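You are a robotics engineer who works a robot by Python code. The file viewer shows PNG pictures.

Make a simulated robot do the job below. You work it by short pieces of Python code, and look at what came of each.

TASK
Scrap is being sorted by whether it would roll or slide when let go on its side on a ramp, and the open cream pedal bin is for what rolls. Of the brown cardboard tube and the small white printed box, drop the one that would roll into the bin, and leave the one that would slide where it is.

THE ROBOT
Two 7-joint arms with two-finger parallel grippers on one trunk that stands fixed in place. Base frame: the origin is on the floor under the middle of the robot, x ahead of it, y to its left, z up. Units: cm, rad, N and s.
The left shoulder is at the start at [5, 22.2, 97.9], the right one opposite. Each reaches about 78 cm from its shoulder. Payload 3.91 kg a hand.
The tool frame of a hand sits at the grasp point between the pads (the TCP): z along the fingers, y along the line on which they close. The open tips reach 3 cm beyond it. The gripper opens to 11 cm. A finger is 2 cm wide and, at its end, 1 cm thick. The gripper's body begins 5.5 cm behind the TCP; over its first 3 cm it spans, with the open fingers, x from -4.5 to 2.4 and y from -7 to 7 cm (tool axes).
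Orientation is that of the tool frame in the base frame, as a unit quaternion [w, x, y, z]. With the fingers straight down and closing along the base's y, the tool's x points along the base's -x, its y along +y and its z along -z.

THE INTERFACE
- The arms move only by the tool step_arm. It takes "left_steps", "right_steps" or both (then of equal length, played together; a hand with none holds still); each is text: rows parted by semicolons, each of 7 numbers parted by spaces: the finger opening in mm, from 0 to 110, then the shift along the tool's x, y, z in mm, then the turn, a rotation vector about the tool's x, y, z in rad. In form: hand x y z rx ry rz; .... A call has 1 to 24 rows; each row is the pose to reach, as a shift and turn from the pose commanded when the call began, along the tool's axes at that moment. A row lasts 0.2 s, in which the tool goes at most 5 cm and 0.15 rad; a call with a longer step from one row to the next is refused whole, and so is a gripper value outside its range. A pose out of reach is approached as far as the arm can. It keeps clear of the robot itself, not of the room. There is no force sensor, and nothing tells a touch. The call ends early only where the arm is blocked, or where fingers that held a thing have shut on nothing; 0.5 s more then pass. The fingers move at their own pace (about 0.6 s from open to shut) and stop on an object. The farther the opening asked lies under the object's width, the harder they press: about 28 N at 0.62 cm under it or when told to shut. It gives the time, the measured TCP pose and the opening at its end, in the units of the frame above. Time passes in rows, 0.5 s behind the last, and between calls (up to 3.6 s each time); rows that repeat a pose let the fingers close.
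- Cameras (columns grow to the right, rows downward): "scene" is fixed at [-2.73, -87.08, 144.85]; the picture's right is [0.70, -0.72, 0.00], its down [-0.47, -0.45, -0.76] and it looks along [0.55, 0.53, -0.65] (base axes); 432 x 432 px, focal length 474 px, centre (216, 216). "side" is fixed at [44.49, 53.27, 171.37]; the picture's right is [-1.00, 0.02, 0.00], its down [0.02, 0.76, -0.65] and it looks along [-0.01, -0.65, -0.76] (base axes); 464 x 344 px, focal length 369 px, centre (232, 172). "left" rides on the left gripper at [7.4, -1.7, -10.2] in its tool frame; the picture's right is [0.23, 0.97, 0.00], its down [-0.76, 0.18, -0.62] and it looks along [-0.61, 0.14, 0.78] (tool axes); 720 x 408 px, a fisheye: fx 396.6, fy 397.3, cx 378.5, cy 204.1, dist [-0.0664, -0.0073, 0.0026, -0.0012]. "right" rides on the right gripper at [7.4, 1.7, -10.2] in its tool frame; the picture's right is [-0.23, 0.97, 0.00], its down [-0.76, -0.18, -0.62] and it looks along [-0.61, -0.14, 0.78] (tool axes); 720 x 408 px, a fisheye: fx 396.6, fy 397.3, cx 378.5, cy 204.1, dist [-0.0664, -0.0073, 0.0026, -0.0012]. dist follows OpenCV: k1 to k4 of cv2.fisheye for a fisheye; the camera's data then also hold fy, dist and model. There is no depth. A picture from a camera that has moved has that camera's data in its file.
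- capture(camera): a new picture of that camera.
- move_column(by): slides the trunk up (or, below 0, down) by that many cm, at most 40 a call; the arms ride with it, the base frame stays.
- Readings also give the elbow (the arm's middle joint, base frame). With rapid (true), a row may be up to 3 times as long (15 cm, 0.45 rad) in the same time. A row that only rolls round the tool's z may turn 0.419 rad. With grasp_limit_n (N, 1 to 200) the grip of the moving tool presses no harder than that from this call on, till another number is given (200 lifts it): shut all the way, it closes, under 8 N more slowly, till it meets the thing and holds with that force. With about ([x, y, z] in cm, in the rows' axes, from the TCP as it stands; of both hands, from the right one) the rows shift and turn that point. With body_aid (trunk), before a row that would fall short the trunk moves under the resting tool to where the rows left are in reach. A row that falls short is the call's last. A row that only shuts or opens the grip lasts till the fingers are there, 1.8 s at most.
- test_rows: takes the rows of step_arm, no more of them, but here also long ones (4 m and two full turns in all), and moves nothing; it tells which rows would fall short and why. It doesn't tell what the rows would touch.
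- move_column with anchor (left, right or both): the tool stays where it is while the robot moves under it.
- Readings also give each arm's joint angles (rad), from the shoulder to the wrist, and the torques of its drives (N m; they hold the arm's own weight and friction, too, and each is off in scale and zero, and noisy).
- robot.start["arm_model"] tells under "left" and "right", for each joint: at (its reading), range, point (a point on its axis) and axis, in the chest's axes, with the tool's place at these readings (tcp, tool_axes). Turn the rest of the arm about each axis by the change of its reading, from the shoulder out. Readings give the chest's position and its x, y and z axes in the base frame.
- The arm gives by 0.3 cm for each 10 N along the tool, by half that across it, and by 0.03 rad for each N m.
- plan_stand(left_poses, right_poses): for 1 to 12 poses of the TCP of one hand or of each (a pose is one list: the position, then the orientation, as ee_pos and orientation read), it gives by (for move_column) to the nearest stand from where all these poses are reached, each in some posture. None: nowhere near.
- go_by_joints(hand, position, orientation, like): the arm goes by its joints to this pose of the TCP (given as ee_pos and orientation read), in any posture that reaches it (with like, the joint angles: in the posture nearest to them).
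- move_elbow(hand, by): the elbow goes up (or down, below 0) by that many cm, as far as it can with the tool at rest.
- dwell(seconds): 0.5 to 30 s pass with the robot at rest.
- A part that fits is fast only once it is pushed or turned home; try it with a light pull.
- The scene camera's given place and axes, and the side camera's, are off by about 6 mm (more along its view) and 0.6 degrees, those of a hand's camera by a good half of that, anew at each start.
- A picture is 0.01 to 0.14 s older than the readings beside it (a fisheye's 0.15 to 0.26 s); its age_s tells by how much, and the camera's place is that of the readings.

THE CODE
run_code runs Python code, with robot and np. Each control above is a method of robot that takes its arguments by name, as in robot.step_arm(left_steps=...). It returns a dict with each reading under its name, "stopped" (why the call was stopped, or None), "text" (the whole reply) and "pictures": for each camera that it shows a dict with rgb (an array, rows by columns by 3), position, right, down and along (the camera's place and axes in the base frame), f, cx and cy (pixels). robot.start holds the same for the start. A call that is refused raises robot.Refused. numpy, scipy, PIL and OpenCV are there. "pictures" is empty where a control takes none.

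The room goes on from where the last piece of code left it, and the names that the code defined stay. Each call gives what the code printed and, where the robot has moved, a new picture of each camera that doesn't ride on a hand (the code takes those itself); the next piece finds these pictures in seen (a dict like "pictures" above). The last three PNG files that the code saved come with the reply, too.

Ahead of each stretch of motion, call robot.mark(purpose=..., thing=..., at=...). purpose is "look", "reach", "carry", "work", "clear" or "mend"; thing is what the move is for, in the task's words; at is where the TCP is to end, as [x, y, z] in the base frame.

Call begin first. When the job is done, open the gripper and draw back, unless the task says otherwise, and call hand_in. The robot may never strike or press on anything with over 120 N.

Request:
begin()

```text
The code runs in /workdir/runs/start0.
time_s: 0.0
left_ee_pos: [40.3, -1.86, 111.04]
left_orientation: [0.0, 0.001, 1.0, -0.001]
left_grip_width: 11.01
left_joint angles: [2.253, 0.017, -1.463, 0.988, -1.019, 2.011, -2.005]
left_joint torques: [9.95, 3.09, 2.76, -2.74, 0.08, 0.0, 0.0]
left_elbow: [28.02, 20.89, 117.02]
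right_ee_pos: [36.12, -45.11, 101.06]
right_orientation: [0.0, 0.0, 1.0, 0.0]
right_grip_width: 11.0
right_joint angles: [-0.094, 2.08, 0.351, 1.559, 2.087, -1.789, 0.162]
right_joint torques: [6.69, 9.36, 4.02, -1.48, 0.0, 0.02, 0.22]
right_elbow: [8.2, -48.07, 112.71]
trunk travel left (down, up): [-22.1, 26.1]
chest position: [0.11, 0.08, 97.95]
chest axes: [[1.0, -0.0004, 0.0], [0.0004, 1.0, 0.0], [0.0, 0.0, 1.0]]
at 0 s; pictures: scene, side
```

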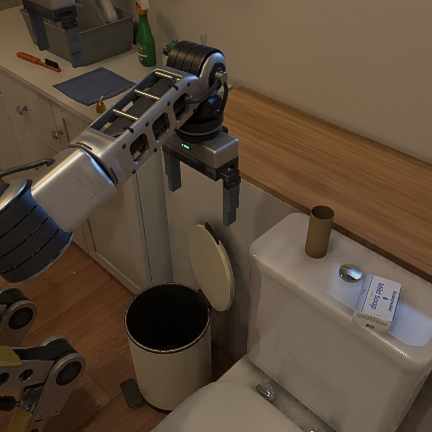

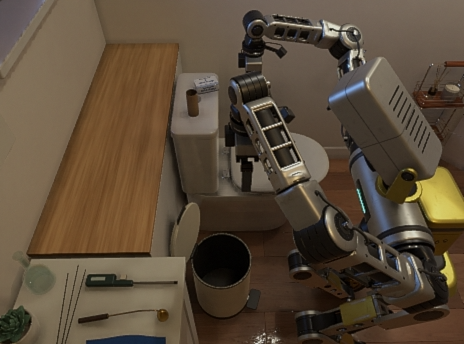

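```python
from PIL import Image
import cv2
print(robot.start.keys())
P=robot.start['pictures']
for k,v in P.items():
    print(k,{a:b for a,b in v.items() if a!='rgb'})
def save(im,name,s=1,box=None):
    if box is not None: im=im[box[1]:box[3],box[0]:box[2]]
    Image.fromarray(cv2.resize(im,None,fx=s,fy=s,interpolation=cv2.INTER_CUBIC)).save(name)
save(P['scene']['rgb'],'scene.png',2.5)
save(P['side']['rgb'],'side.png',2.5)
r=robot.capture(camera='right')
R0=r['pictures']['right']
print({a:b for a,b in R0.items() if a!='rgb'})
save(R0['rgb'],'right.png',2)
print(robot.start['arm_model'])
```

```text
dict_keys(['stopped', 'text', 'time_s', 'left_ee_pos', 'left_orientation', 'left_grip_width', 'left_joint angles', 'left_joint torques', 'left_elbow', 'right_ee_pos', 'right_orientation', 'right_grip_width', 'right_joint angles', 'right_joint torques', 'right_elbow', 'trunk travel left (down, up)', 'chest position', 'chest axes', 'pictures', 'arm_model'])
scene {'position': array([ -2.73, -87.08, 144.85]), 'right': array([ 0.6956, -0.7184,  0.    ]), 'down': array([-0.4681, -0.4532, -0.7586]), 'along': array([ 0.545 ,  0.5277, -0.6515]), 'f': 474.5, 'cx': 216.0, 'cy': 216.0, 'age_s': 0.118}
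right {'position': array([ 28.65, -43.53, 111.16]), 'right': array([ 2.273e-01,  9.738e-01, -8.000e-04]), 'down': array([ 0.7624, -0.1774,  0.6224]), 'along': array([ 0.6059, -0.1421, -0.7828]), 'f': 396.6, 'cx': 378.5, 'cy': 204.1, 'fy': 397.3, 'dist': array([-0.0664, -0.0073,  0.0026, -0.0012]), 'model': 'fisheye', 'age_s': 0.238}
left {'position': array([ 32.99,  -3.58, 121.18]), 'right': array([-0.227 ,  0.9738, -0.0013]), 'down': array([0.7607, 0.1781, 0.6242]), 'along': array([ 0.6081,  0.1407, -0.7813]), 'f': 396.6, 'cx': 378.5, 'cy': 204.1, 'fy': 397.3, 'dist': array([-0.0664, -0.0073,  0.0026, -0.0012]), 'model': 'fisheye', 'age_s': 0.189}
side {'position': array([ 44.49,  53.27, 171.37]), 'right': array([-0.9998,  0.0199,  0.    ]), 'down': array([ 0.0151,  0.7583, -0.6517]), 'along': array([-0.0129, -0.6516, -0.7585]), 'f': 368.8, 'cx': 232.0, 'cy': 172.0, 'age_s': 0.134}
{'position': array([ 28.65, -43.53, 111.16]), 'right': array([ 2.273e-01,  9.738e-01, -8.000e-04]), 'down': array([ 0.7624, -0.1774,  0.6224]), 'along': array([ 0.6059, -0.1421, -0.7828]), 'f': 396.6, 'cx': 378.5, 'cy': 204.1, 'fy': 397.3, 'dist': array([-0.0664, -0.0073,  0.0026, -0.0012]), 'model': 'fisheye', 'age_s': 0.238}
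{'left': {'at': [2.25252, 0.01658, -1.46259, 0.98855, -1.01892, 2.00992, -2.00486], 'range': [[-1.15192, 2.96706], [-0.40143, 2.56563], [-2.56563, 2.56563], [0.03491, 2.51327], [-2.86234, 2.86234], [-2.00713, 2.00713], [-3.00197, 3.00197]], 'point': [[5.0, 15.78, 0.0], [5.0, 22.22, 0.0], [11.93, 22.37, 5.63], [27.99, 20.73, 18.94], [32.86, 14.28, 23.81], [40.32, -1.8, 32.13], [40.32, -1.8, 26.63]], 'axis': [[0.0, -1.0, 0.0], [-0.6301, 0.0, 0.7765], [-0.7764, -0.0166, -0.6301], [0.6278, -0.1081, -0.7708], [-0.3807, 0.8211, -0.4252], [0.9073, 0.4206, -0.0002], [0.0001, 0.0001, 1.0]], 'slides': [False, False, False, False, False, False, False], 'tcp': [40.31, -1.8, 13.13], 'tool_axes': [[-1.0, 0.0, 0.0001], [0.0, 1.0, -0.0001], [-0.0001, -0.0001, -1.0]]}, 'right': {'at': [-0.09355, 2.08078, 0.35081, 1.55858, 2.08829, -1.78914, 0.16144], 'range': [[-1.15192, 2.96706], [-0.40143, 2.56563], [-2.56563, 2.56563], [0.03491, 2.51327], [-2.86234, 2.86234], [-2.00713, 2.00713], [-3.00197, 3.00197]], 'point': [[5.0, -15.78, 0.0], [5.0, -22.22, 0.0], [5.41, -30.02, 4.34], [8.28, -47.86, 14.88], [17.23, -48.17, 17.85], [36.1, -45.09, 22.09], [36.1, -45.09, 16.59]], 'axis': [[0.0, -1.0, 0.0], [-0.9956, 0.0, 0.0935], [0.0456, -0.8728, 0.486], [-0.2656, 0.4584, 0.8482], [0.9635, 0.157, 0.2168], [0.1607, -0.987, 0.0006], [0.0004, -0.0005, -1.0]], 'slides': [False, False, False, False, False, False, False], 'tcp': [36.11, -45.1, 3.09], 'tool_axes': [[-1.0, 0.0, -0.0004], [0.0, 1.0, -0.0005], [0.0004, -0.0005, -1.0]]}}
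at 0 s; pictures: scene.png, side.png, right.png
```

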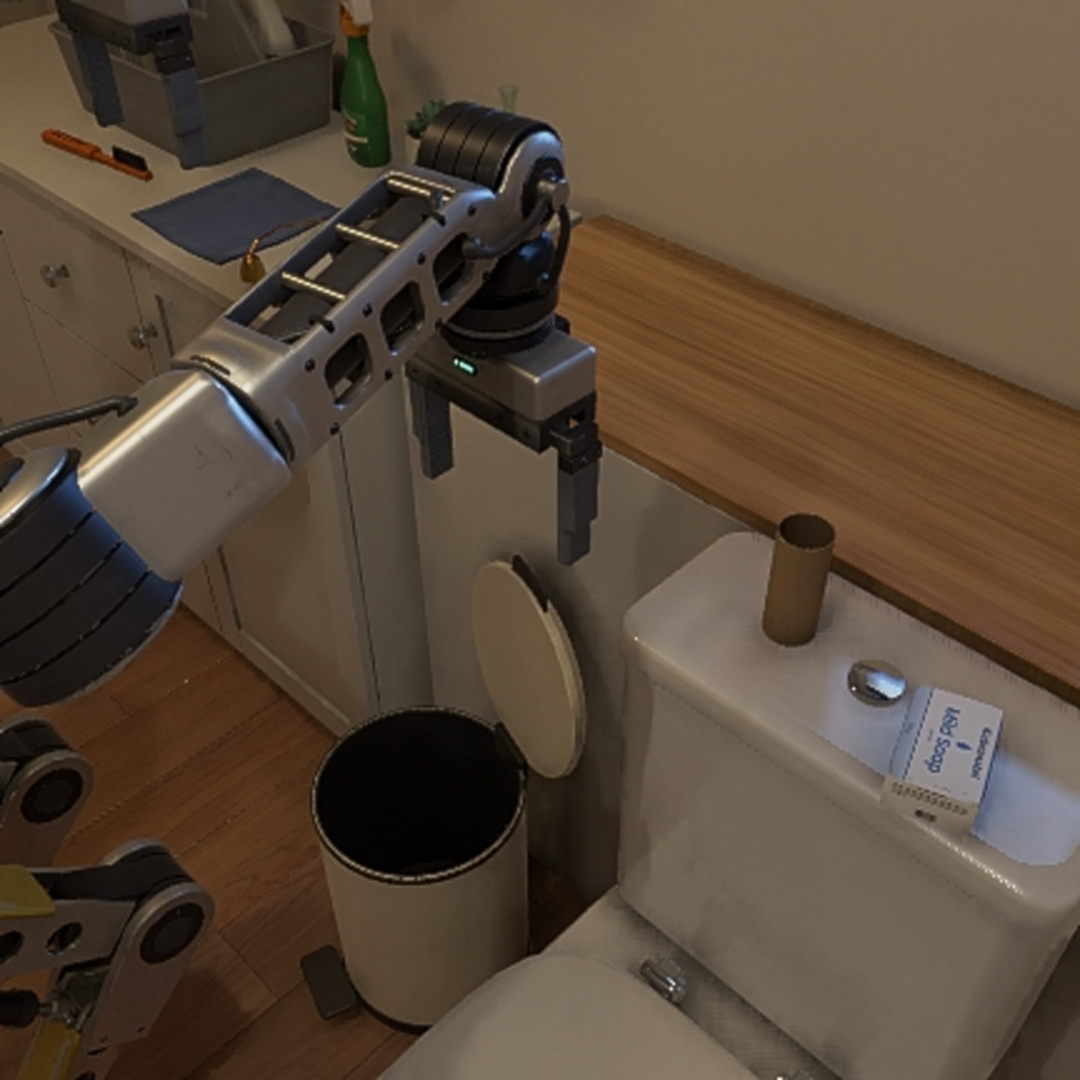

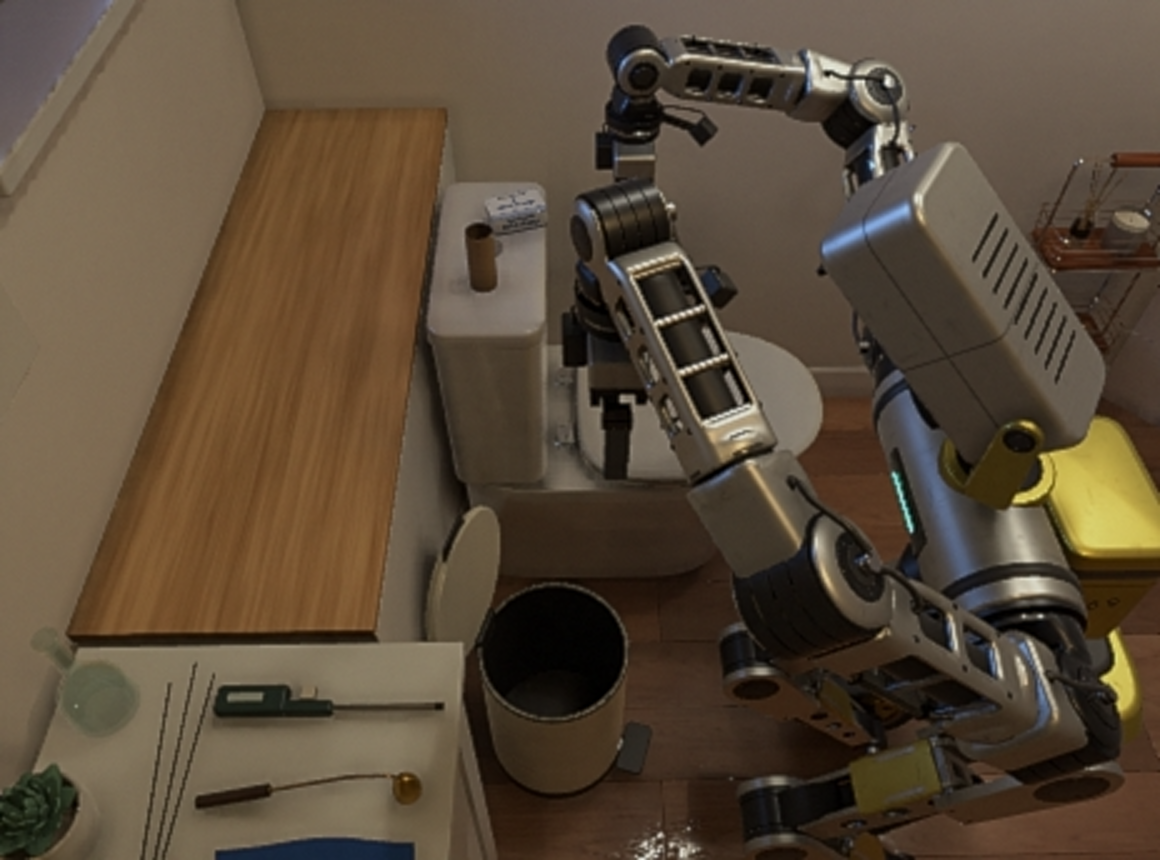

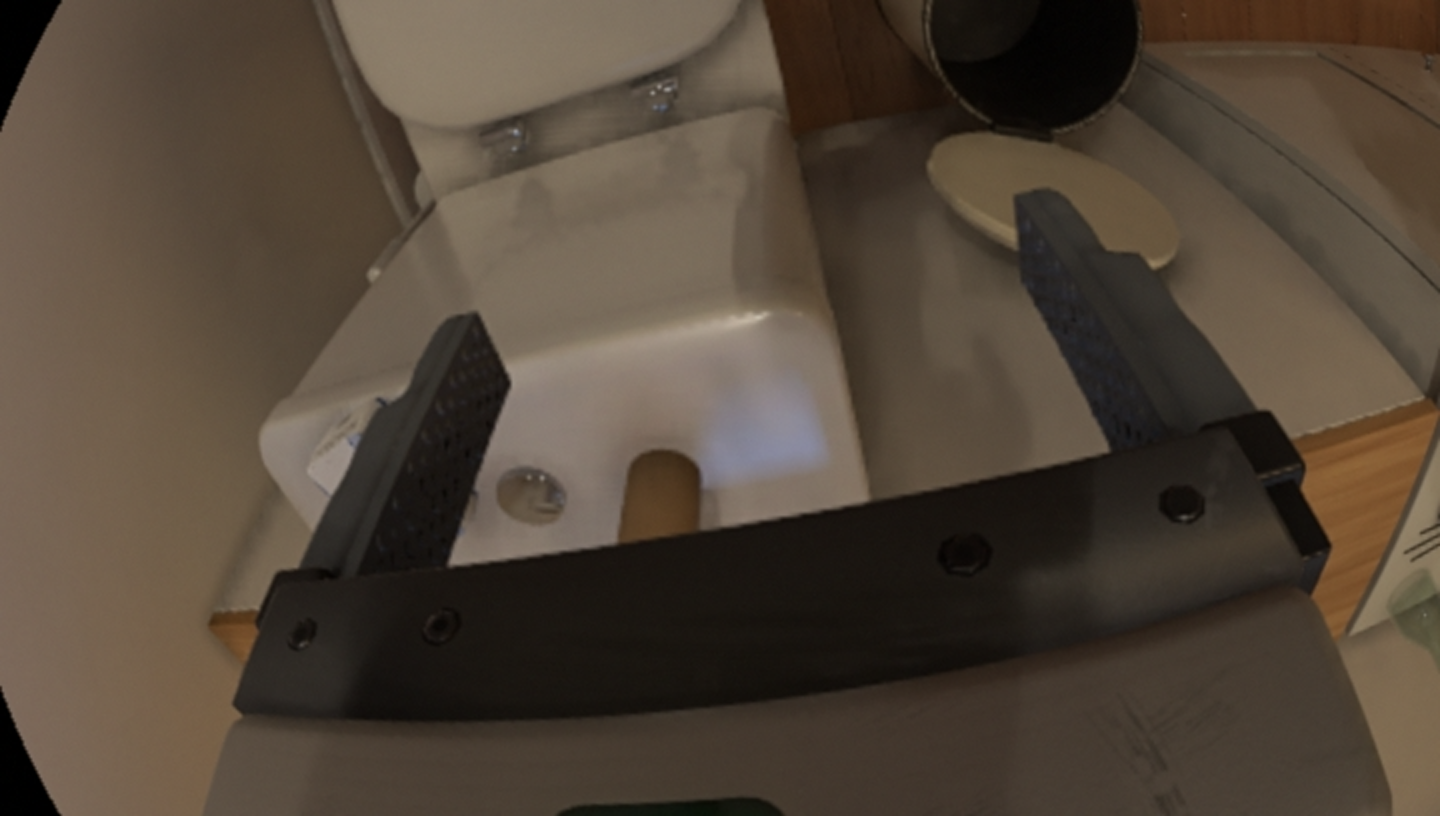

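```python
save(P['scene']['rgb'],'a.png',8,(290,190,420,340))
save(P['side']['rgb'],'b.png',12,(165,60,245,140))
r=robot.capture(camera='left')
L0=r['pictures']['left']
save(L0['rgb'],'left.png',2)
```

```text
at 0 s; pictures: a.png, b.png, left.png
```

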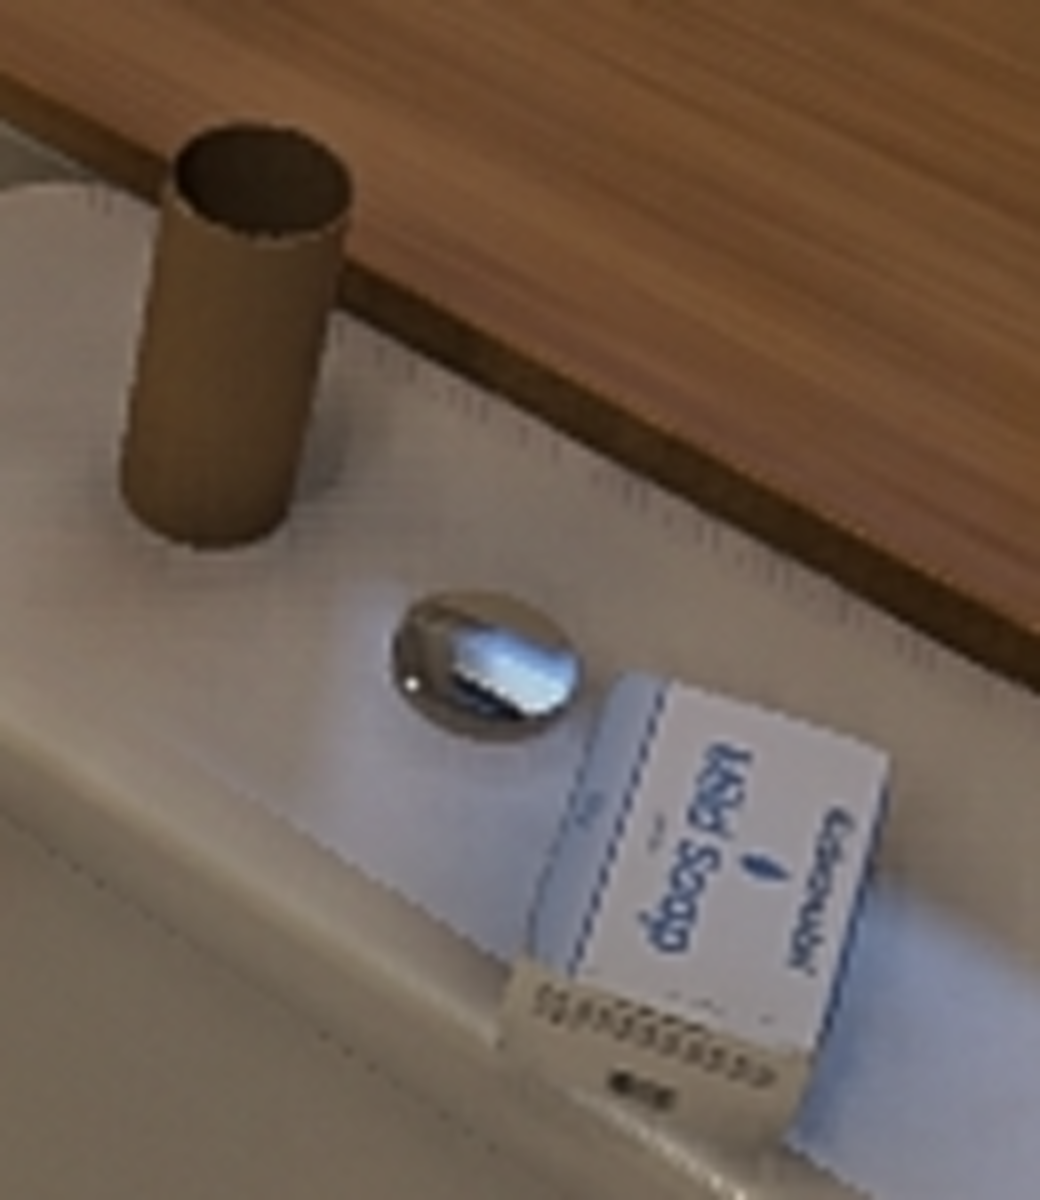

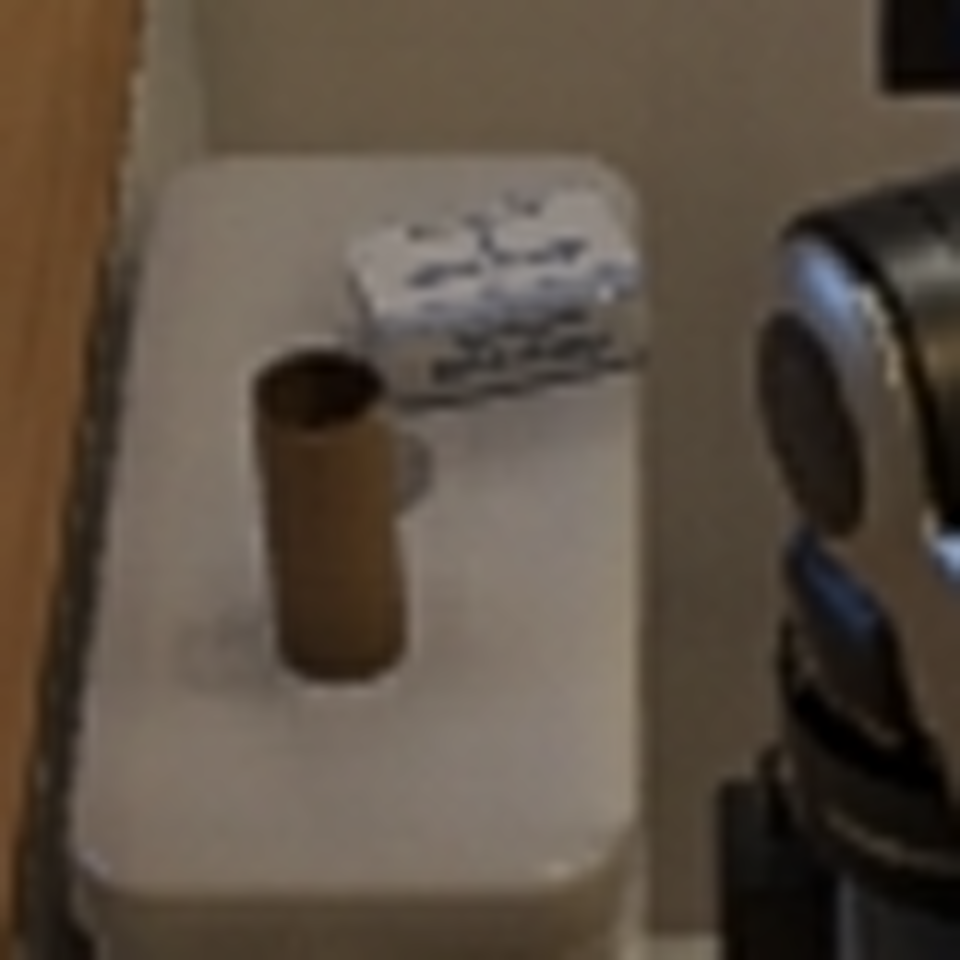

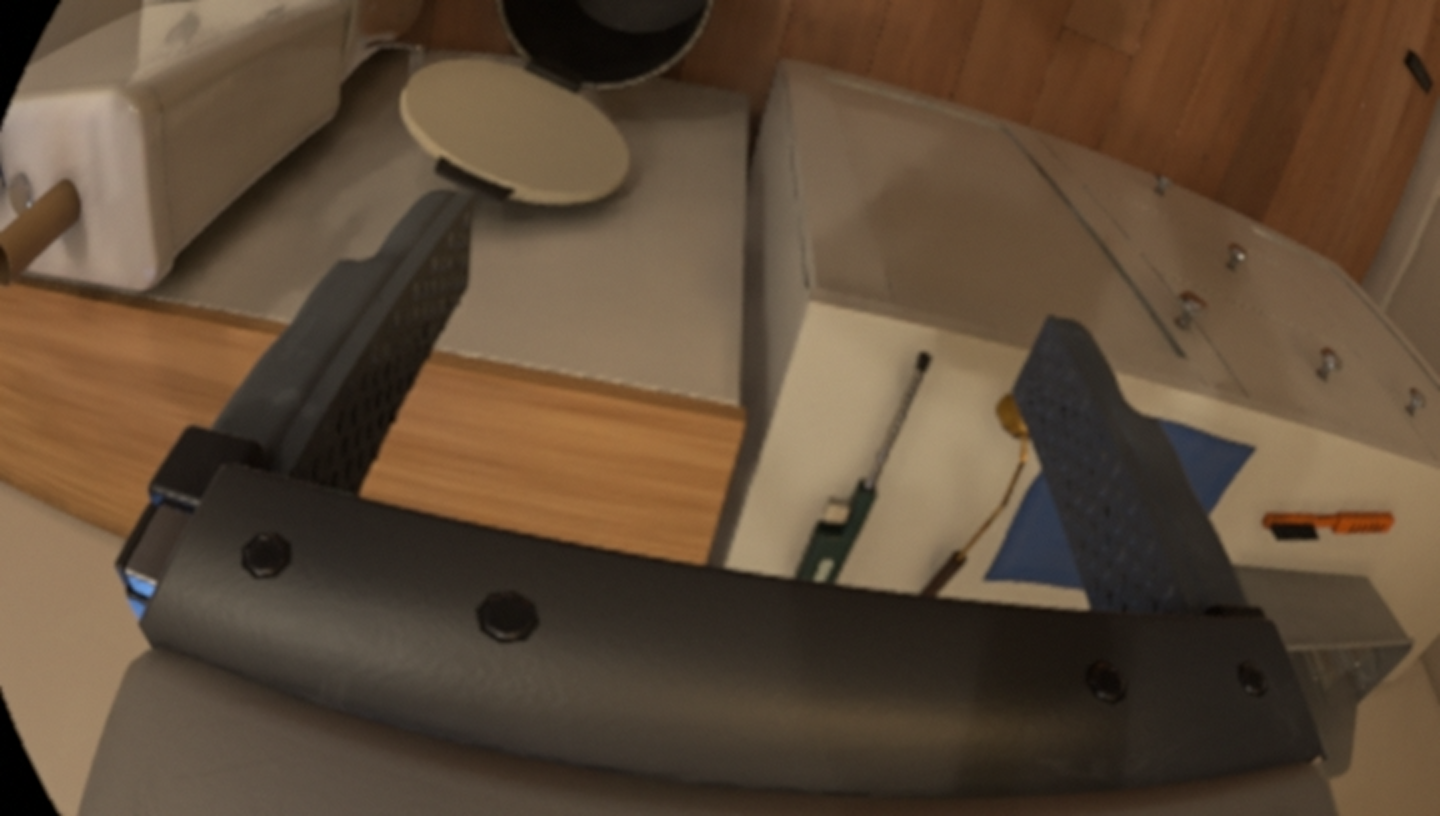

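```python
from scipy.spatial.transform import Rotation as Rot
from scipy.optimize import least_squares
def ray(c,u,v):
    if c.get('model')=='fisheye':
        K=np.array([[c['f'],0,c['cx']],[0,c['fy'],c['cy']],[0,0,1.]])
        xd=(u-c['cx'])/c['f']; yd=(v-c['cy'])/c['fy']; td=np.hypot(xd,yd); t=td
        k=c['dist']
        for i in range(30):
            t=td/(1+k[0]*t**2+k[1]*t**4+k[2]*t**6+k[3]*t**8)
        d=np.array([np.sin(t)*xd/td,np.sin(t)*yd/td,np.cos(t)])
    else:
        d=np.array([(u-c['cx'])/c['f'],(v-c['cy'])/c['f'],1])
    w=d[0]*np.array(c['right'])+d[1]*np.array(c['down'])+d[2]*np.array(c['along'])
    return np.array(c['position']),w/np.linalg.norm(w)
def proj(c,p):
    p=np.atleast_2d(p)-np.array(c['position'])
    x=p@c['right'];y=p@c['down'];z=p@c['along']
    if c.get('model')=='fisheye':
        r=np.hypot(x,y);t=np.arctan2(r,z);k=c['dist']
        td=t*(1+k[0]*t**2+k[1]*t**4+k[2]*t**6+k[3]*t**8)
        return np.c_[c['cx']+c['f']*td*x/r,c['cy']+c['fy']*td*y/r]
    return np.c_[c['cx']+c['f']*x/z,c['cy']+c['f']*y/z]
def tri(*rs):
    A=np.zeros((3,3));b=np.zeros(3)
    for o,d in rs:
        M=np.eye(3)-np.outer(d,d);A+=M;b+=M@o
    p=np.linalg.solve(A,b)
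    return p.round(2),[round(float(np.linalg.norm(np.cross(p-o,d))),2) for o,d in rs]
def onz(r,z):
    o,d=r;return o+d*(z-o[2])/d[2]
S,D=P['scene'],P['side']
print('top',tri(ray(S,290+261/8,190+180/8),ray(D,165+320/12,60+389/12)))
print('bot',tri(ray(S,290+207/8,190+490/8),ray(D,165+342/12,60+645/12),ray(R0,331.5,240)))
print('button',tri(ray(S,290+487/8,190+667/8),ray(R0,265.5,247.5),ray(L0,10,96)))
print('bin',tri(ray(S,420/2.5,793/2.5),ray(D,553/2.5,652/2.5)))
save(S['rgb'],'a.png',6,(110,210,260,420))
save(D['rgb'],'b.png',8,(160,190,280,330))
save(R0['rgb'],'c.png',5,(430,0,630,150))
```

```text
top (array([ 57.13, -55.41,  89.53]), [0.37, 0.37])
bot (array([ 57.22, -55.5 ,  79.49]), [0.51, 0.32, 0.22])
button (array([ 56.44, -63.63,  80.05]), [0.5, 0.42, 0.19])
bin (array([ 48.07, -17.84,  33.29]), [0.61, 0.61])
at 0 s; pictures: a.png, b.png, c.png
```

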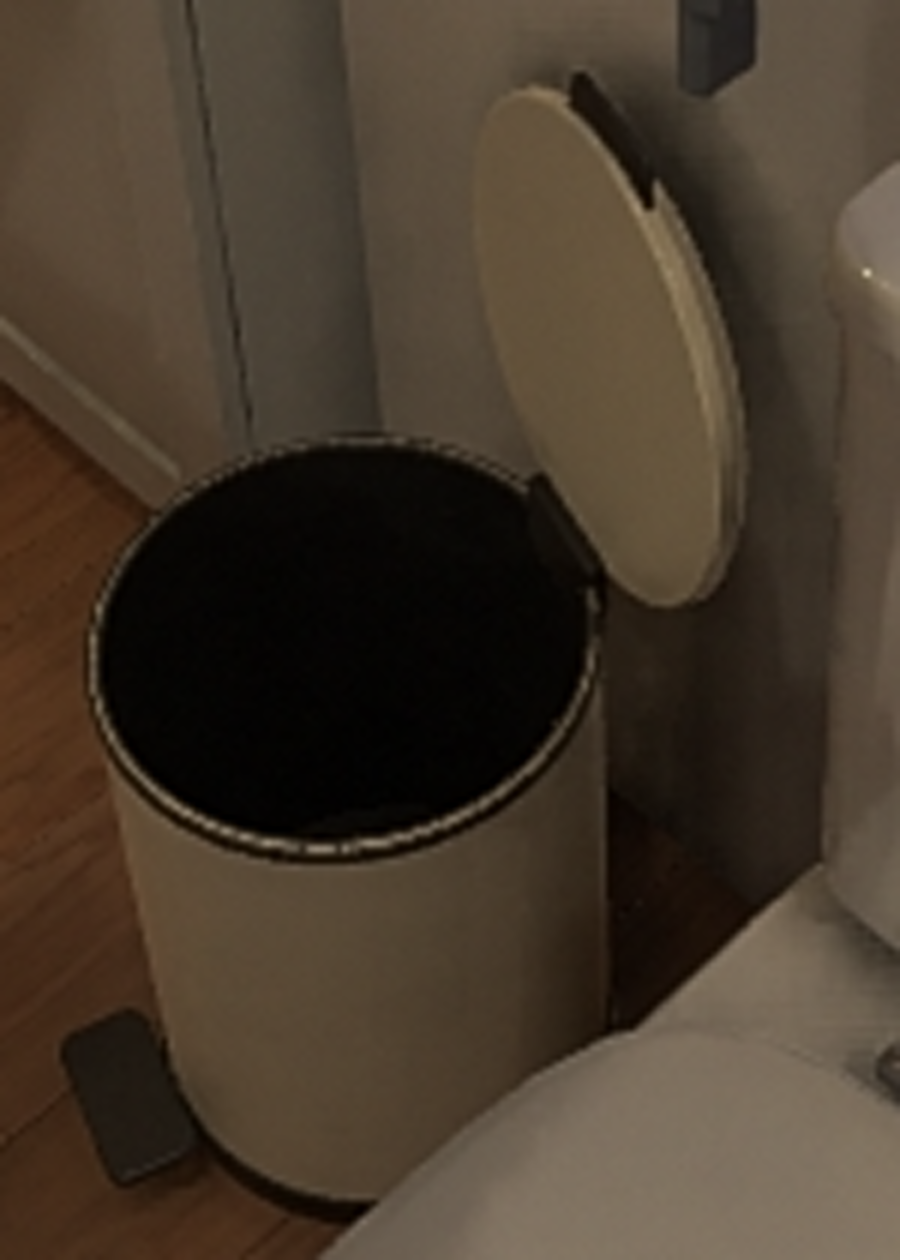

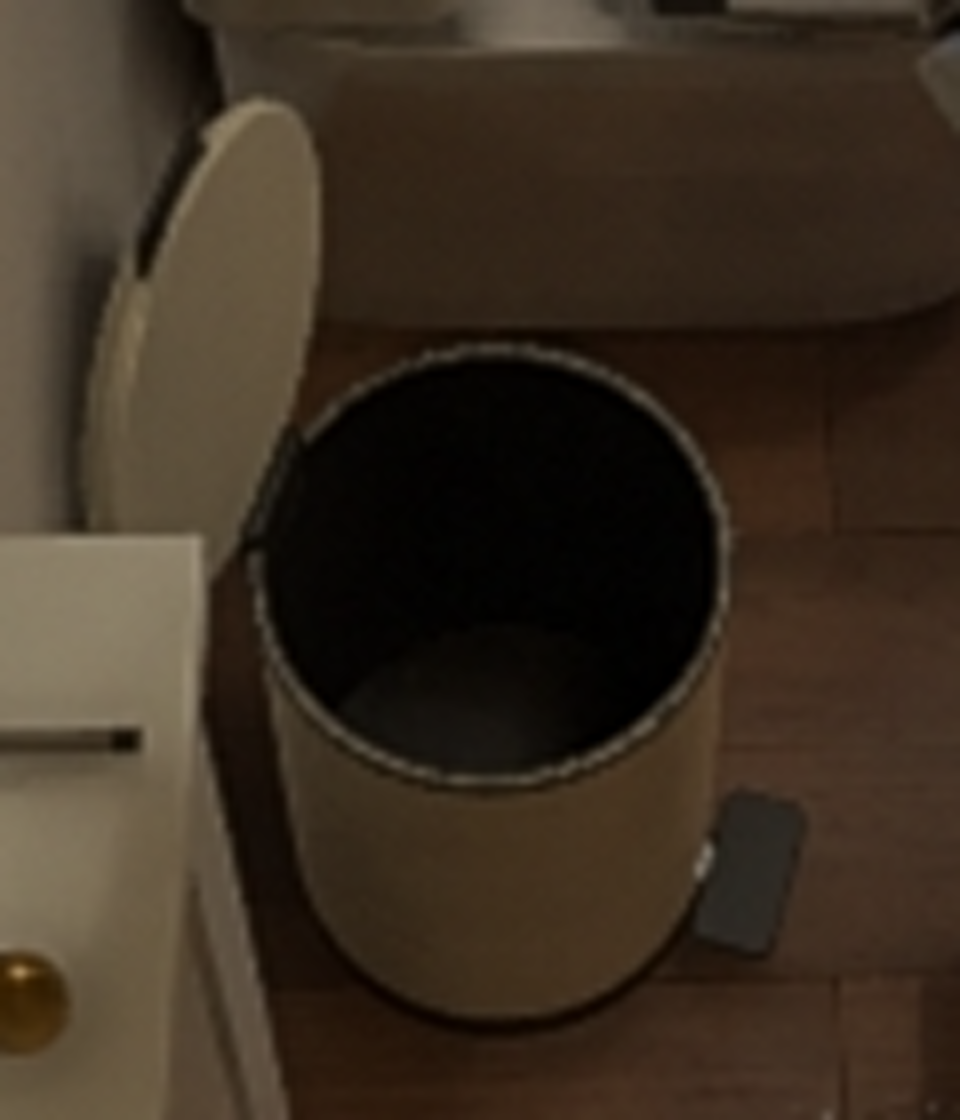

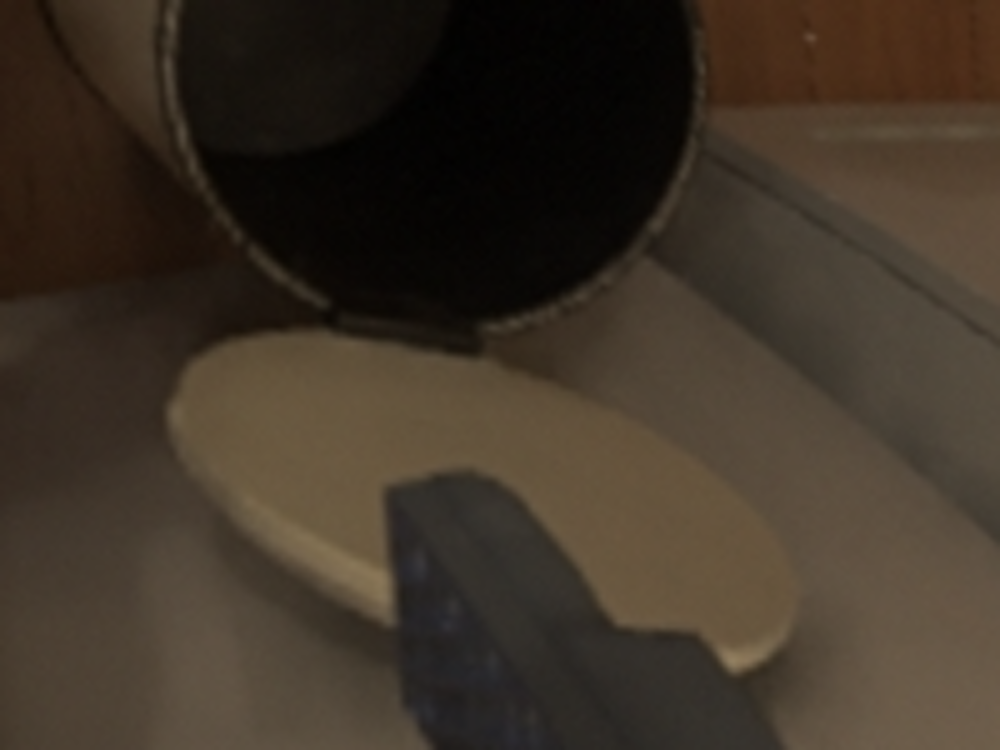

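```python
rim=[(S,110+u/6,210+v/6) for u,v in [(93,655),(360,440),(596,630),(320,850),(160,795),(520,760),(190,490)]]
rim+=[(D,160+u/8,190+v/8) for u,v in [(490,349),(724,550),(490,781),(257,570),(640,730),(330,728),(650,405)]]
rim+=[(R0,430+u/5,v/5) for u,v in [(168,50),(230,230),(520,324),(650,238),(702,80)]]
rim+=[(L0,u/2,v/2) for u,v in [(501,10),(620,86),(680,58),(711,5)]]
def res(x): return [np.linalg.norm(onz(ray(c,u,v),x[2])[:2]-x[:2])-x[3] for c,u,v in rim]
s=least_squares(res,[48,-18,33,12]);print(s.x,np.round(s.fun,1))
print('tube dia',(352-170)/8/S['f']*((np.array([57.1,-55.4,89.5])-S['position'])@S['along']),(388-253)/12/D['f']*((np.array([57.1,-55.4,89.5])-D['position'])@D['along']))
print('lid top',tri(ray(S,110+615/6,210+135/6),ray(D,160+165/8,190+200/8),ray(L0,237,90)))
print('hinge',tri(ray(S,110+565/6,210+530/6),ray(D,160+272/8,190+490/8),ray(L0,277,38)))
print('cab corner',tri(ray(D,160+203/8,190+538/8),ray(L0,405,148)))
print('cistern corners',[onz(ray(D,165+u/12,60+v/12),79.5).round(1) for u,v in [(635,890),(75,890),(635,160)]])
print('shelf corner',tri(ray(D,376/2.5,634/2.5),ray(L0,372,208)))
print('box',tri(ray(S,290+765/8,190+865/8),ray(D,165+488/12,60+243/12)))
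def ori(pitch,yaw):
    # pitch: fingers lean from straight down toward ahead; yaw about base z
    return Rot.from_euler('z',yaw,degrees=True)*Rot.from_euler('y',180-pitch,degrees=True)
def q(R): x=R.as_quat(); return [float(x[3]),float(x[0]),float(x[1]),float(x[2])]
for pit in (0,20,40,60):
  for z in (42,50,58):
    r=robot.plan_stand(right_poses=[[57.2,-55.5,86]+q(ori(pit,0)),[47.5,-18,z]+q(ori(pit,0))])
    print(pit,z,r['text'])
```

```text
[ 47.81178611 -17.91966195  34.20754209  11.91375465] [-0.6  0.8  0.7 -0.4 -0.7 -0.5  0.3 -0.   0.4  0.2 -0.4  0.5  0.   0.2
  0.8  0.3 -0.8 -0.9 -0.7 -0.3  0.1  0.4  0.6]
tube dia 4.093821075342465 4.049301389642083
lid top (array([ 61.95, -22.33,  60.06]), [0.71, 0.37, 0.37])
hinge (array([ 59.07, -21.4 ,  34.95]), [0.81, 0.42, 0.39])
cab corner (array([56.21,  5.02, 79.63]), [0.1, 0.1])
cistern corners [array([ 47.6, -43.7,  79.5]), array([ 64.4, -44. ,  79.5]), array([ 47.8, -81.2,  79.5])]
shelf corner (array([66.22,  3.34, 79.33]), [0.19, 0.19])
box (array([ 52.93, -71.81,  83.11]), [0.43, 0.43])
0 42 by: None
0 50 by: None
0 58 by: None
20 42 by: None
20 50 by: None
20 58 by: None
40 42 by: -10.0
40 50 by: 0.0
40 58 by: 0.0
60 42 by: -10.0
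60 50 by: 0.0
60 58 by: 0.0
at 0 s; pictures: scene, side
```

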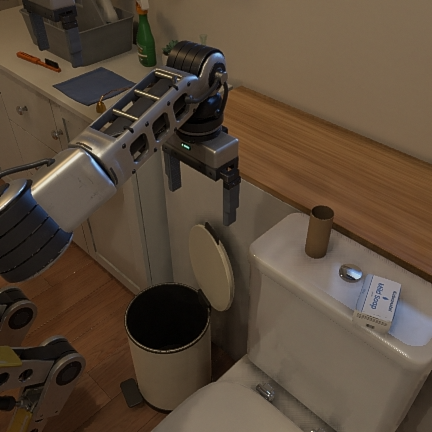

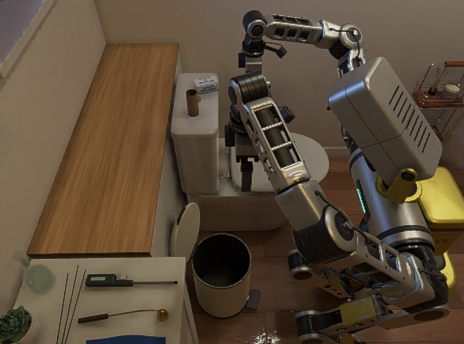

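```python
from scipy.spatial.transform import Slerp
def Rq(qq): return Rot.from_quat([qq[1],qq[2],qq[3],qq[0]])
cur_p=np.array(robot.start['right_ee_pos']);cur_R=Rq(robot.start['right_orientation'])
def rows(path,p0=None,R0_=None):
    p0=cur_p if p0 is None else p0; Rr=cur_R if R0_ is None else R0_
    out=[]
    for g,p,R in path:
        d=Rr.inv().apply(np.array(p)-p0)*10; rv=(Rr.inv()*R).as_rotvec()
        out.append('%.1f %.2f %.2f %.2f %.4f %.4f %.4f'%(g,*d,*rv))
    return '; '.join(out)
print('knee',tri(ray(S,165/2.5,930/2.5),ray(D,745/2.5,645/2.5)))
G=np.array([57.2,-55.5,86.0])
for pit,yaw,pit2,yaw2 in [(45,-30,45,0),(45,-30,35,0),(45,-20,45,10),(40,-25,25,5),(50,-20,40,20)]:
    Rg=ori(pit,yaw);pre=G-Rg.apply([0,0,9])
    Rb=ori(pit2,yaw2)
    path=[(80,pre,Rg),(80,G,Rg),(80,G+[-1,1,6],Rg),(80,[50,-35,91],ori(pit,yaw/2)),(80,[47.5,-20,75],Rb),(80,[47.5,-18,60],Rb),(80,[47.5,-18,50],Rb),(80,[47.5,-18,45],Rb),(80,[47.5,-18,41],Rb),(80,[47.5,-18,38],Rb)]
    r=robot.test_rows(right_steps=rows(path))
    print(pit,yaw,pit2,yaw2,r['text'])
```

```text
knee (array([ 17.25, -15.53,  38.57]), [0.23, 0.23])
45 -30 45 0 right hand would fall short: row 6, 7, 8, 9, 10 (row 6: joint 1, 2 at its end (1 is at the shoulder); short by 11.3 cm and 0.0 rad; another posture of the arm reaches the last pose; with body_aid the robot looks for a place from which the rows are in reach)
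45 -30 35 0 right hand would fall short: row 6, 7, 8, 9, 10 (row 6: joint 1, 2 at its end (1 is at the shoulder); short by 10.0 cm and 0.0 rad; another posture of the arm reaches the last pose; with body_aid the robot looks for a place from which the rows are in reach)
45 -20 45 10 right hand would fall short: row 6, 7, 8, 9, 10 (row 6: joint 1, 2 at its end (1 is at the shoulder); short by 9.7 cm and 0.0 rad; another posture of the arm reaches the last pose; with body_aid the robot looks for a place from which the rows are in reach)
40 -25 25 5 right hand would fall short: row 6, 7, 8, 9, 10 (row 6: joint 1, 2 at its end (1 is at the shoulder); short by 9.2 cm and 0.0 rad; another posture of the arm reaches the last pose; with body_aid the robot looks for a place from which the rows are in reach)
50 -20 40 20 right hand would fall short: row 6, 7, 8, 9, 10 (row 6: joint 1, 2 at its end (1 is at the shoulder); short by 8.0 cm and 0.0 rad; another posture of the arm reaches the last pose; with body_aid the robot looks for a place from which the rows are in reach)
at 0 s; pictures: scene, side
```

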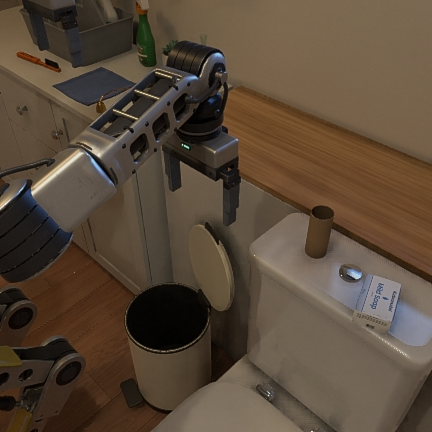

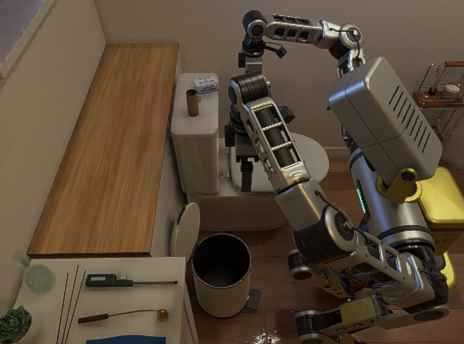

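```python
M=robot.start['arm_model']['right']
chest=np.array(robot.start['chest position'])
lo,hi=np.array(M['range']).T
def fk(j,M=M):
    R=np.eye(3);t=np.zeros(3);pts=[]
    for i in range(7):
        p=np.array(M['point'][i]);a=np.array(M['axis'][i]);a=a/np.linalg.norm(a)
        pts.append(R@p+t+chest)
        Ri=Rot.from_rotvec(a*(j[i]-M['at'][i])).as_matrix()
        t=t+R@(p-Ri@p);R=R@Ri
    return R@np.array(M['tcp'])+t+chest,Rot.from_matrix(R@np.array(M['tool_axes']).T),np.array(pts)
def ik(p,R,j0,w=0.05):
    def f(j):
        a,b,_=fk(j);return np.r_[a-p,30*(b*R.inv()).as_rotvec(),w*(j-j0)]
    s=least_squares(f,np.clip(j0,lo+.051,hi-.051),bounds=(lo+.05,hi-.05))
    return s.x,np.linalg.norm(s.fun[:6])
j0=np.array(M['at'])
np.set_printoptions(precision=2,suppress=True,linewidth=160)
for pit,yaw in [(45,-30),(45,-20),(50,-15)]:
  Rg=ori(pit,yaw);pre=G-Rg.apply([0,0,11])
  for seed in [j0,[0.5,1.0,0.8,1.3,1.5,-1.0,0.3],[0.8,0.9,0.8,1.3,2,-1.0,0.],[1.2,1.0,1.2,1.3,1.7,-1.0,0.]]:
    j,e=ik(pre,Rg,np.array(seed,float))
    print(pit,yaw,'pre',pre,j,round(e,2),'elbow',fk(j)[2][3])
for z in (60,50,45,41):
    j,e=ik(np.array([47.5,-18,z]),ori(45,5),np.array([0.5,0.5,0.8,1.3,1.5,-.5,0.3]))
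    print(z,j,round(e,2),fk(j)[2][3])
```

```text
45 -30 pre [ 50.46 -51.61  93.78] [-0.34  1.91  0.38  1.7   1.27 -1.02  0.95] 0.0 elbow [ 10.41 -49.96 107.31]
45 -30 pre [ 50.46 -51.61  93.78] [ 0.77  1.04 -0.09  1.7   0.68 -1.66  0.52] 0.0 elbow [ 17.19 -47.65  88.3 ]
45 -30 pre [ 50.46 -51.61  93.78] [ 0.77  1.07 -0.12  1.7   0.71 -1.64  0.54] 0.0 elbow [ 16.74 -48.07  88.89]
45 -30 pre [ 50.46 -51.61  93.78] [ 0.76  0.97 -0.02  1.7   0.61 -1.71  0.46] 0.0 elbow [ 18.23 -46.61  87.05]
45 -20 pre [ 49.89 -52.84  93.78] [-0.23  1.8   0.33  1.66  1.37 -0.97  0.63] 0.0 elbow [  8.63 -50.96 104.76]
45 -20 pre [ 49.89 -52.84  93.78] [ 0.68  1.13 -0.02  1.66  0.88 -1.54  0.35] 0.0 elbow [ 14.64 -49.05  89.3 ]
45 -20 pre [ 49.89 -52.84  93.78] [ 0.68  1.16 -0.05  1.66  0.91 -1.52  0.37] 0.0 elbow [ 14.2  -49.38  89.88]
45 -20 pre [ 49.89 -52.84  93.78] [ 0.68  1.05  0.06  1.66  0.8  -1.6   0.3 ] 0.0 elbow [ 15.96 -47.97  87.72]
50 -15 pre [ 49.06 -53.32  93.07] [-0.1   1.57  0.34  1.72  1.23 -1.01  0.48] 0.0 elbow [  7.05 -51.9   98.44]
50 -15 pre [ 49.06 -53.32  93.07] [ 0.39  1.25  0.14  1.72  1.02 -1.31  0.33] 0.0 elbow [ 10.36 -50.48  90.26]
50 -15 pre [ 49.06 -53.32  93.07] [ 0.39  1.23  0.15  1.72  1.01 -1.33  0.32] 0.0 elbow [ 10.58 -50.33  89.9 ]
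50 -15 pre [ 49.06 -53.32  93.07] [ 0.47  1.07  0.23  1.72  0.88 -1.47  0.22] 0.0 elbow [ 13.16 -48.45  86.43]
60 [-0.02  0.14 -0.21  1.87  0.01 -1.04  0.18] 0.0 [  6.46 -25.75  68.37]
50 [-0.05 -0.06 -0.03  1.52 -0.   -0.69 -0.08] 0.0 [  5.66 -20.3   68.19]
45 [-0.   -0.13  0.07  1.3   0.04 -0.51 -0.24] 0.0 [  7.03 -18.5   68.41]
41 [ 0.07 -0.15  0.14  1.07  0.13 -0.36 -0.39] 0.0 [  9.02 -18.02  68.67]
at 0 s; pictures: none, as the robot has not moved
```

```python
Rg=ori(47,-20);pre=G-Rg.apply([0,0,12])
jp,e=ik(pre,Rg,np.array([0.45,1.1,0.2,1.7,0.9,-1.45,0.25]))
print(pre,jp,e)
for s_ in np.linspace(0,1,11):
    a,b,pts=fk(j0+(jp-j0)*s_)
    print(round(s_,1),a,b.apply([0,0,1]),'elbow',pts[3],'cam',a+b.apply([7.4,1.7,-10.2]))
for pit,yaw in [(47,0),(47,15),(47,25),(40,15),(35,15)]:
  for z in (40,42,44,46):
    r=robot.plan_stand(right_poses=[[47.5,-18,z]+q(ori(pit,yaw))])
    print(pit,yaw,z,r['text'])
```

```text
[ 48.95 -52.5   94.18] [ 0.6   1.11  0.09  1.73  0.85 -1.56  0.35] 6.186142801668286e-05
0.0 [ 36.22 -45.02 101.04] [ 0. -0. -1.] elbow [  8.39 -47.78 112.83] cam [ 28.82 -43.31 111.24]
0.1 [ 36.34 -47.66  99.97] [ 0.08 -0.03 -1.  ] elbow [  7.31 -49.15 110.41] cam [ 28.26 -45.33 109.51]
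0.2 [ 36.69 -49.91  98.77] [ 0.15 -0.05 -0.99] elbow [  6.58 -50.25 107.81] cam [ 28.  -47.  107.6]
0.3 [ 37.29 -51.74  97.51] [ 0.23 -0.08 -0.97] elbow [  6.23 -51.08 105.08] cam [ 28.09 -48.3  105.59]
0.4 [ 38.18 -53.15  96.27] [ 0.3  -0.1  -0.95] elbow [  6.28 -51.62 102.29] cam [ 28.54 -49.22 103.56]
0.5 [ 39.38 -54.13  95.14] [ 0.37 -0.13 -0.92] elbow [  6.72 -51.88  99.52] cam [ 29.35 -49.75 101.61]
0.6 [ 40.88 -54.66  94.21] [ 0.43 -0.16 -0.89] elbow [  7.54 -51.85  96.84] cam [ 30.5  -49.89  99.81]
0.7 [ 42.64 -54.75  93.58] [ 0.5  -0.18 -0.85] elbow [  8.73 -51.52  94.3 ] cam [ 31.97 -49.63  98.24]
0.8 [ 44.62 -54.41  93.32] [ 0.56 -0.21 -0.8 ] elbow [ 10.26 -50.91  91.98] cam [ 33.72 -49.    97.  ]
0.9 [ 46.75 -53.65  93.5 ] [ 0.63 -0.23 -0.75] elbow [ 12.08 -50.01  89.93] cam [ 35.68 -47.99  96.14]
1.0 [ 48.95 -52.5   94.18] [ 0.69 -0.25 -0.68] elbow [ 14.14 -48.84  88.19] cam [ 37.78 -46.62  95.73]
47 0 40 by: -10.0
47 0 42 by: -10.0
47 0 44 by: -10.0
47 0 46 by: -10.0
47 15 40 by: -10.0
47 15 42 by: -10.0
47 15 44 by: -10.0
47 15 46 by: -10.0
47 25 40 by: -10.0
47 25 42 by: -10.0
47 25 44 by: -10.0
47 25 46 by: -10.0
40 15 40 by: -10.0
40 15 42 by: -10.0
40 15 44 by: -10.0
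40 15 46 by: -10.0
35 15 40 by: -10.0
35 15 42 by: -10.0
35 15 44 by: -10.0
35 15 46 by: -10.0
at 0 s; pictures: scene, side
```

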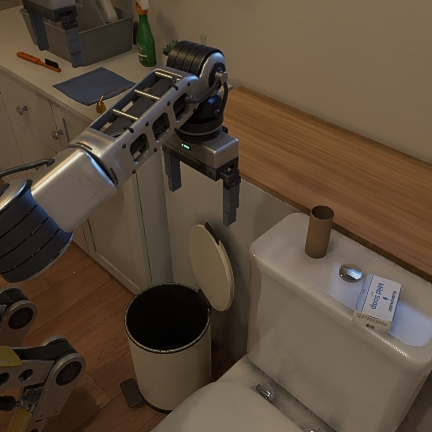

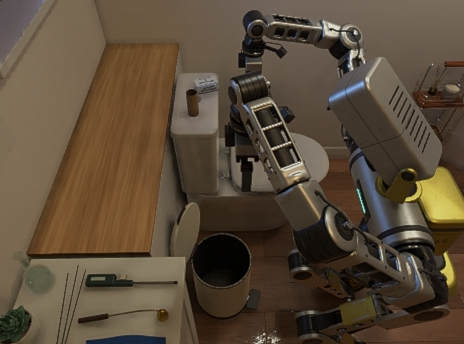

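```python
robot.mark(purpose='reach',thing='brown cardboard tube',at=[float(x) for x in G])
r=robot.go_by_joints(hand='right',position=[float(x) for x in pre],orientation=q(Rg),like=[float(x) for x in jp])
print(r['text'])
cur_p=pre.copy();cur_R=Rg
R1=robot.capture(camera='right')['pictures']['right']
def overlay(c,name,cen,rad,zs,s=2,box=None):
    im=cv2.resize(c['rgb'],None,fx=s,fy=s,interpolation=cv2.INTER_CUBIC)
    t=np.linspace(0,2*np.pi,40)
    for z in zs:
        for u,v in proj(c,np.c_[cen[0]+rad*np.cos(t),cen[1]+rad*np.sin(t),z+0*t]):
            cv2.circle(im,(int(u*s),int(v*s)),1,(0,255,0),-1)
    if box: im=im[box[1]*s:box[3]*s,box[0]*s:box[2]*s]
    Image.fromarray(im).save(name)
overlay(R1,'r1.png',G,2.07,[79.5,89.5])
```

```text
time_s: 2.0
left_ee_pos: [40.31, -1.85, 111.04]
left_orientation: [0.0, 0.001, 1.0, -0.001]
left_grip_width: 11.01
left_joint angles: [2.251, 0.016, -1.461, 0.988, -1.019, 2.011, -2.005]
left_joint torques: [9.61, 2.86, 2.81, -2.66, 0.08, -0.02, 0.0]
left_elbow: [28.02, 20.89, 117.02]
right_ee_pos: [49.07, -52.43, 94.16]
right_orientation: [0.392, 0.159, 0.903, -0.07]
right_grip_width: 11.0
right_joint angles: [0.637, 1.339, -0.161, 1.724, 1.033, -1.361, 0.494]
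right_joint torques: [7.75, 8.79, 4.83, 1.79, -0.28, 0.74, 0.22]
right_elbow: [10.83, -51.05, 93.18]
trunk travel left (down, up): [-22.1, 26.1]
chest position: [0.12, 0.08, 97.95]
chest axes: [[1.0, 0.0, -0.0001], [0.0, 1.0, 0.0], [0.0001, 0.0, 1.0]]
at 2 s; pictures: scene, side, r1.png
```

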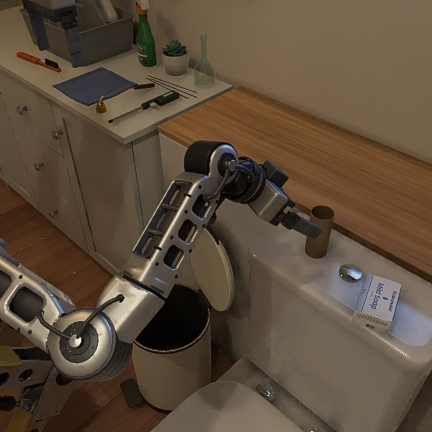

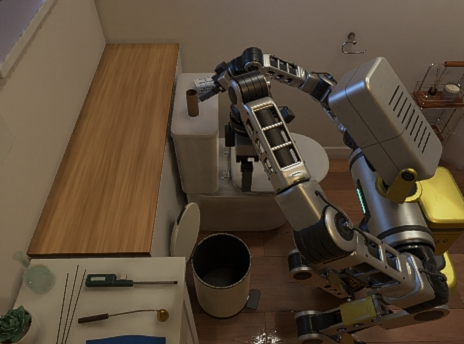

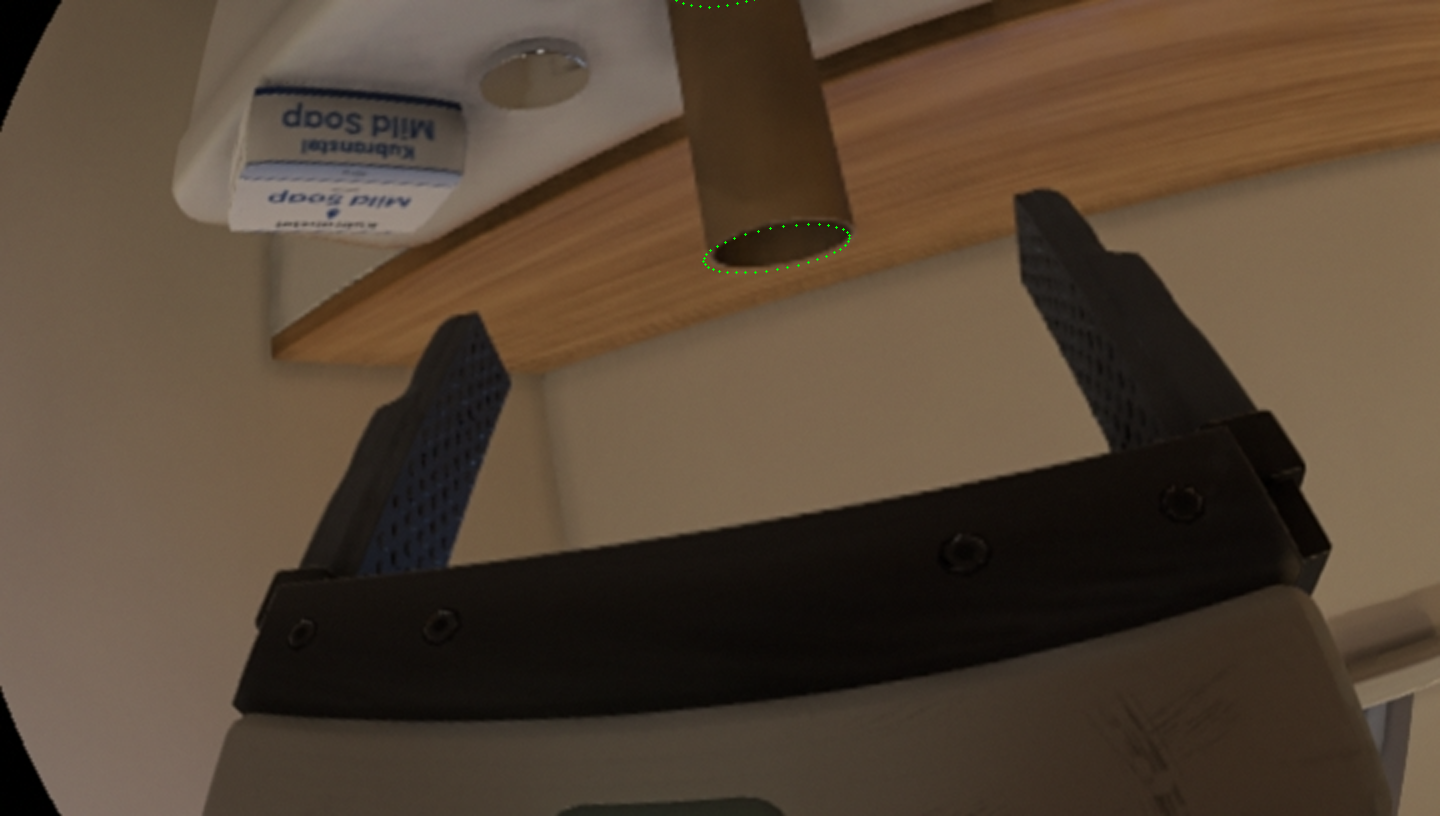

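```python
print(tri(ray(S,290+261/8,190+180/8),ray(D,165+320/12,60+389/12),ray(R1,390.5,121.5)))
G=np.array([57.2,-55.42,86.0])
for pit2,yaw2 in [(47,0),(47,15),(47,30),(35,15),(25,15),(47,-10)]:
    Rb=ori(pit2,yaw2)
    path=[(80,G,Rg),(80,G+[-1,1,6],Rg),(80,[50,-35,90],ori(47,-10+yaw2/2)),(80,[47.5,-22,75],Rb),(80,[47.5,-18,60],Rb),(80,[47.5,-18,50],Rb),(80,[47.5,-18,45],Rb),(80,[47.5,-18,42],Rb),(80,[47.5,-18,40],Rb),(80,[47.5,-18,38],Rb)]
    r=robot.test_rows(right_steps=rows(path))
    print(pit2,yaw2,r['text'])
```

```text
(array([ 57.16, -55.38,  89.44]), [0.41, 0.33, 0.12])
47 0 every row is in reach
47 15 every row is in reach
47 30 every row is in reach
35 15 every row is in reach
25 15 every row is in reach
47 -10 every row is in reach
at 2 s; pictures: scene, side
```

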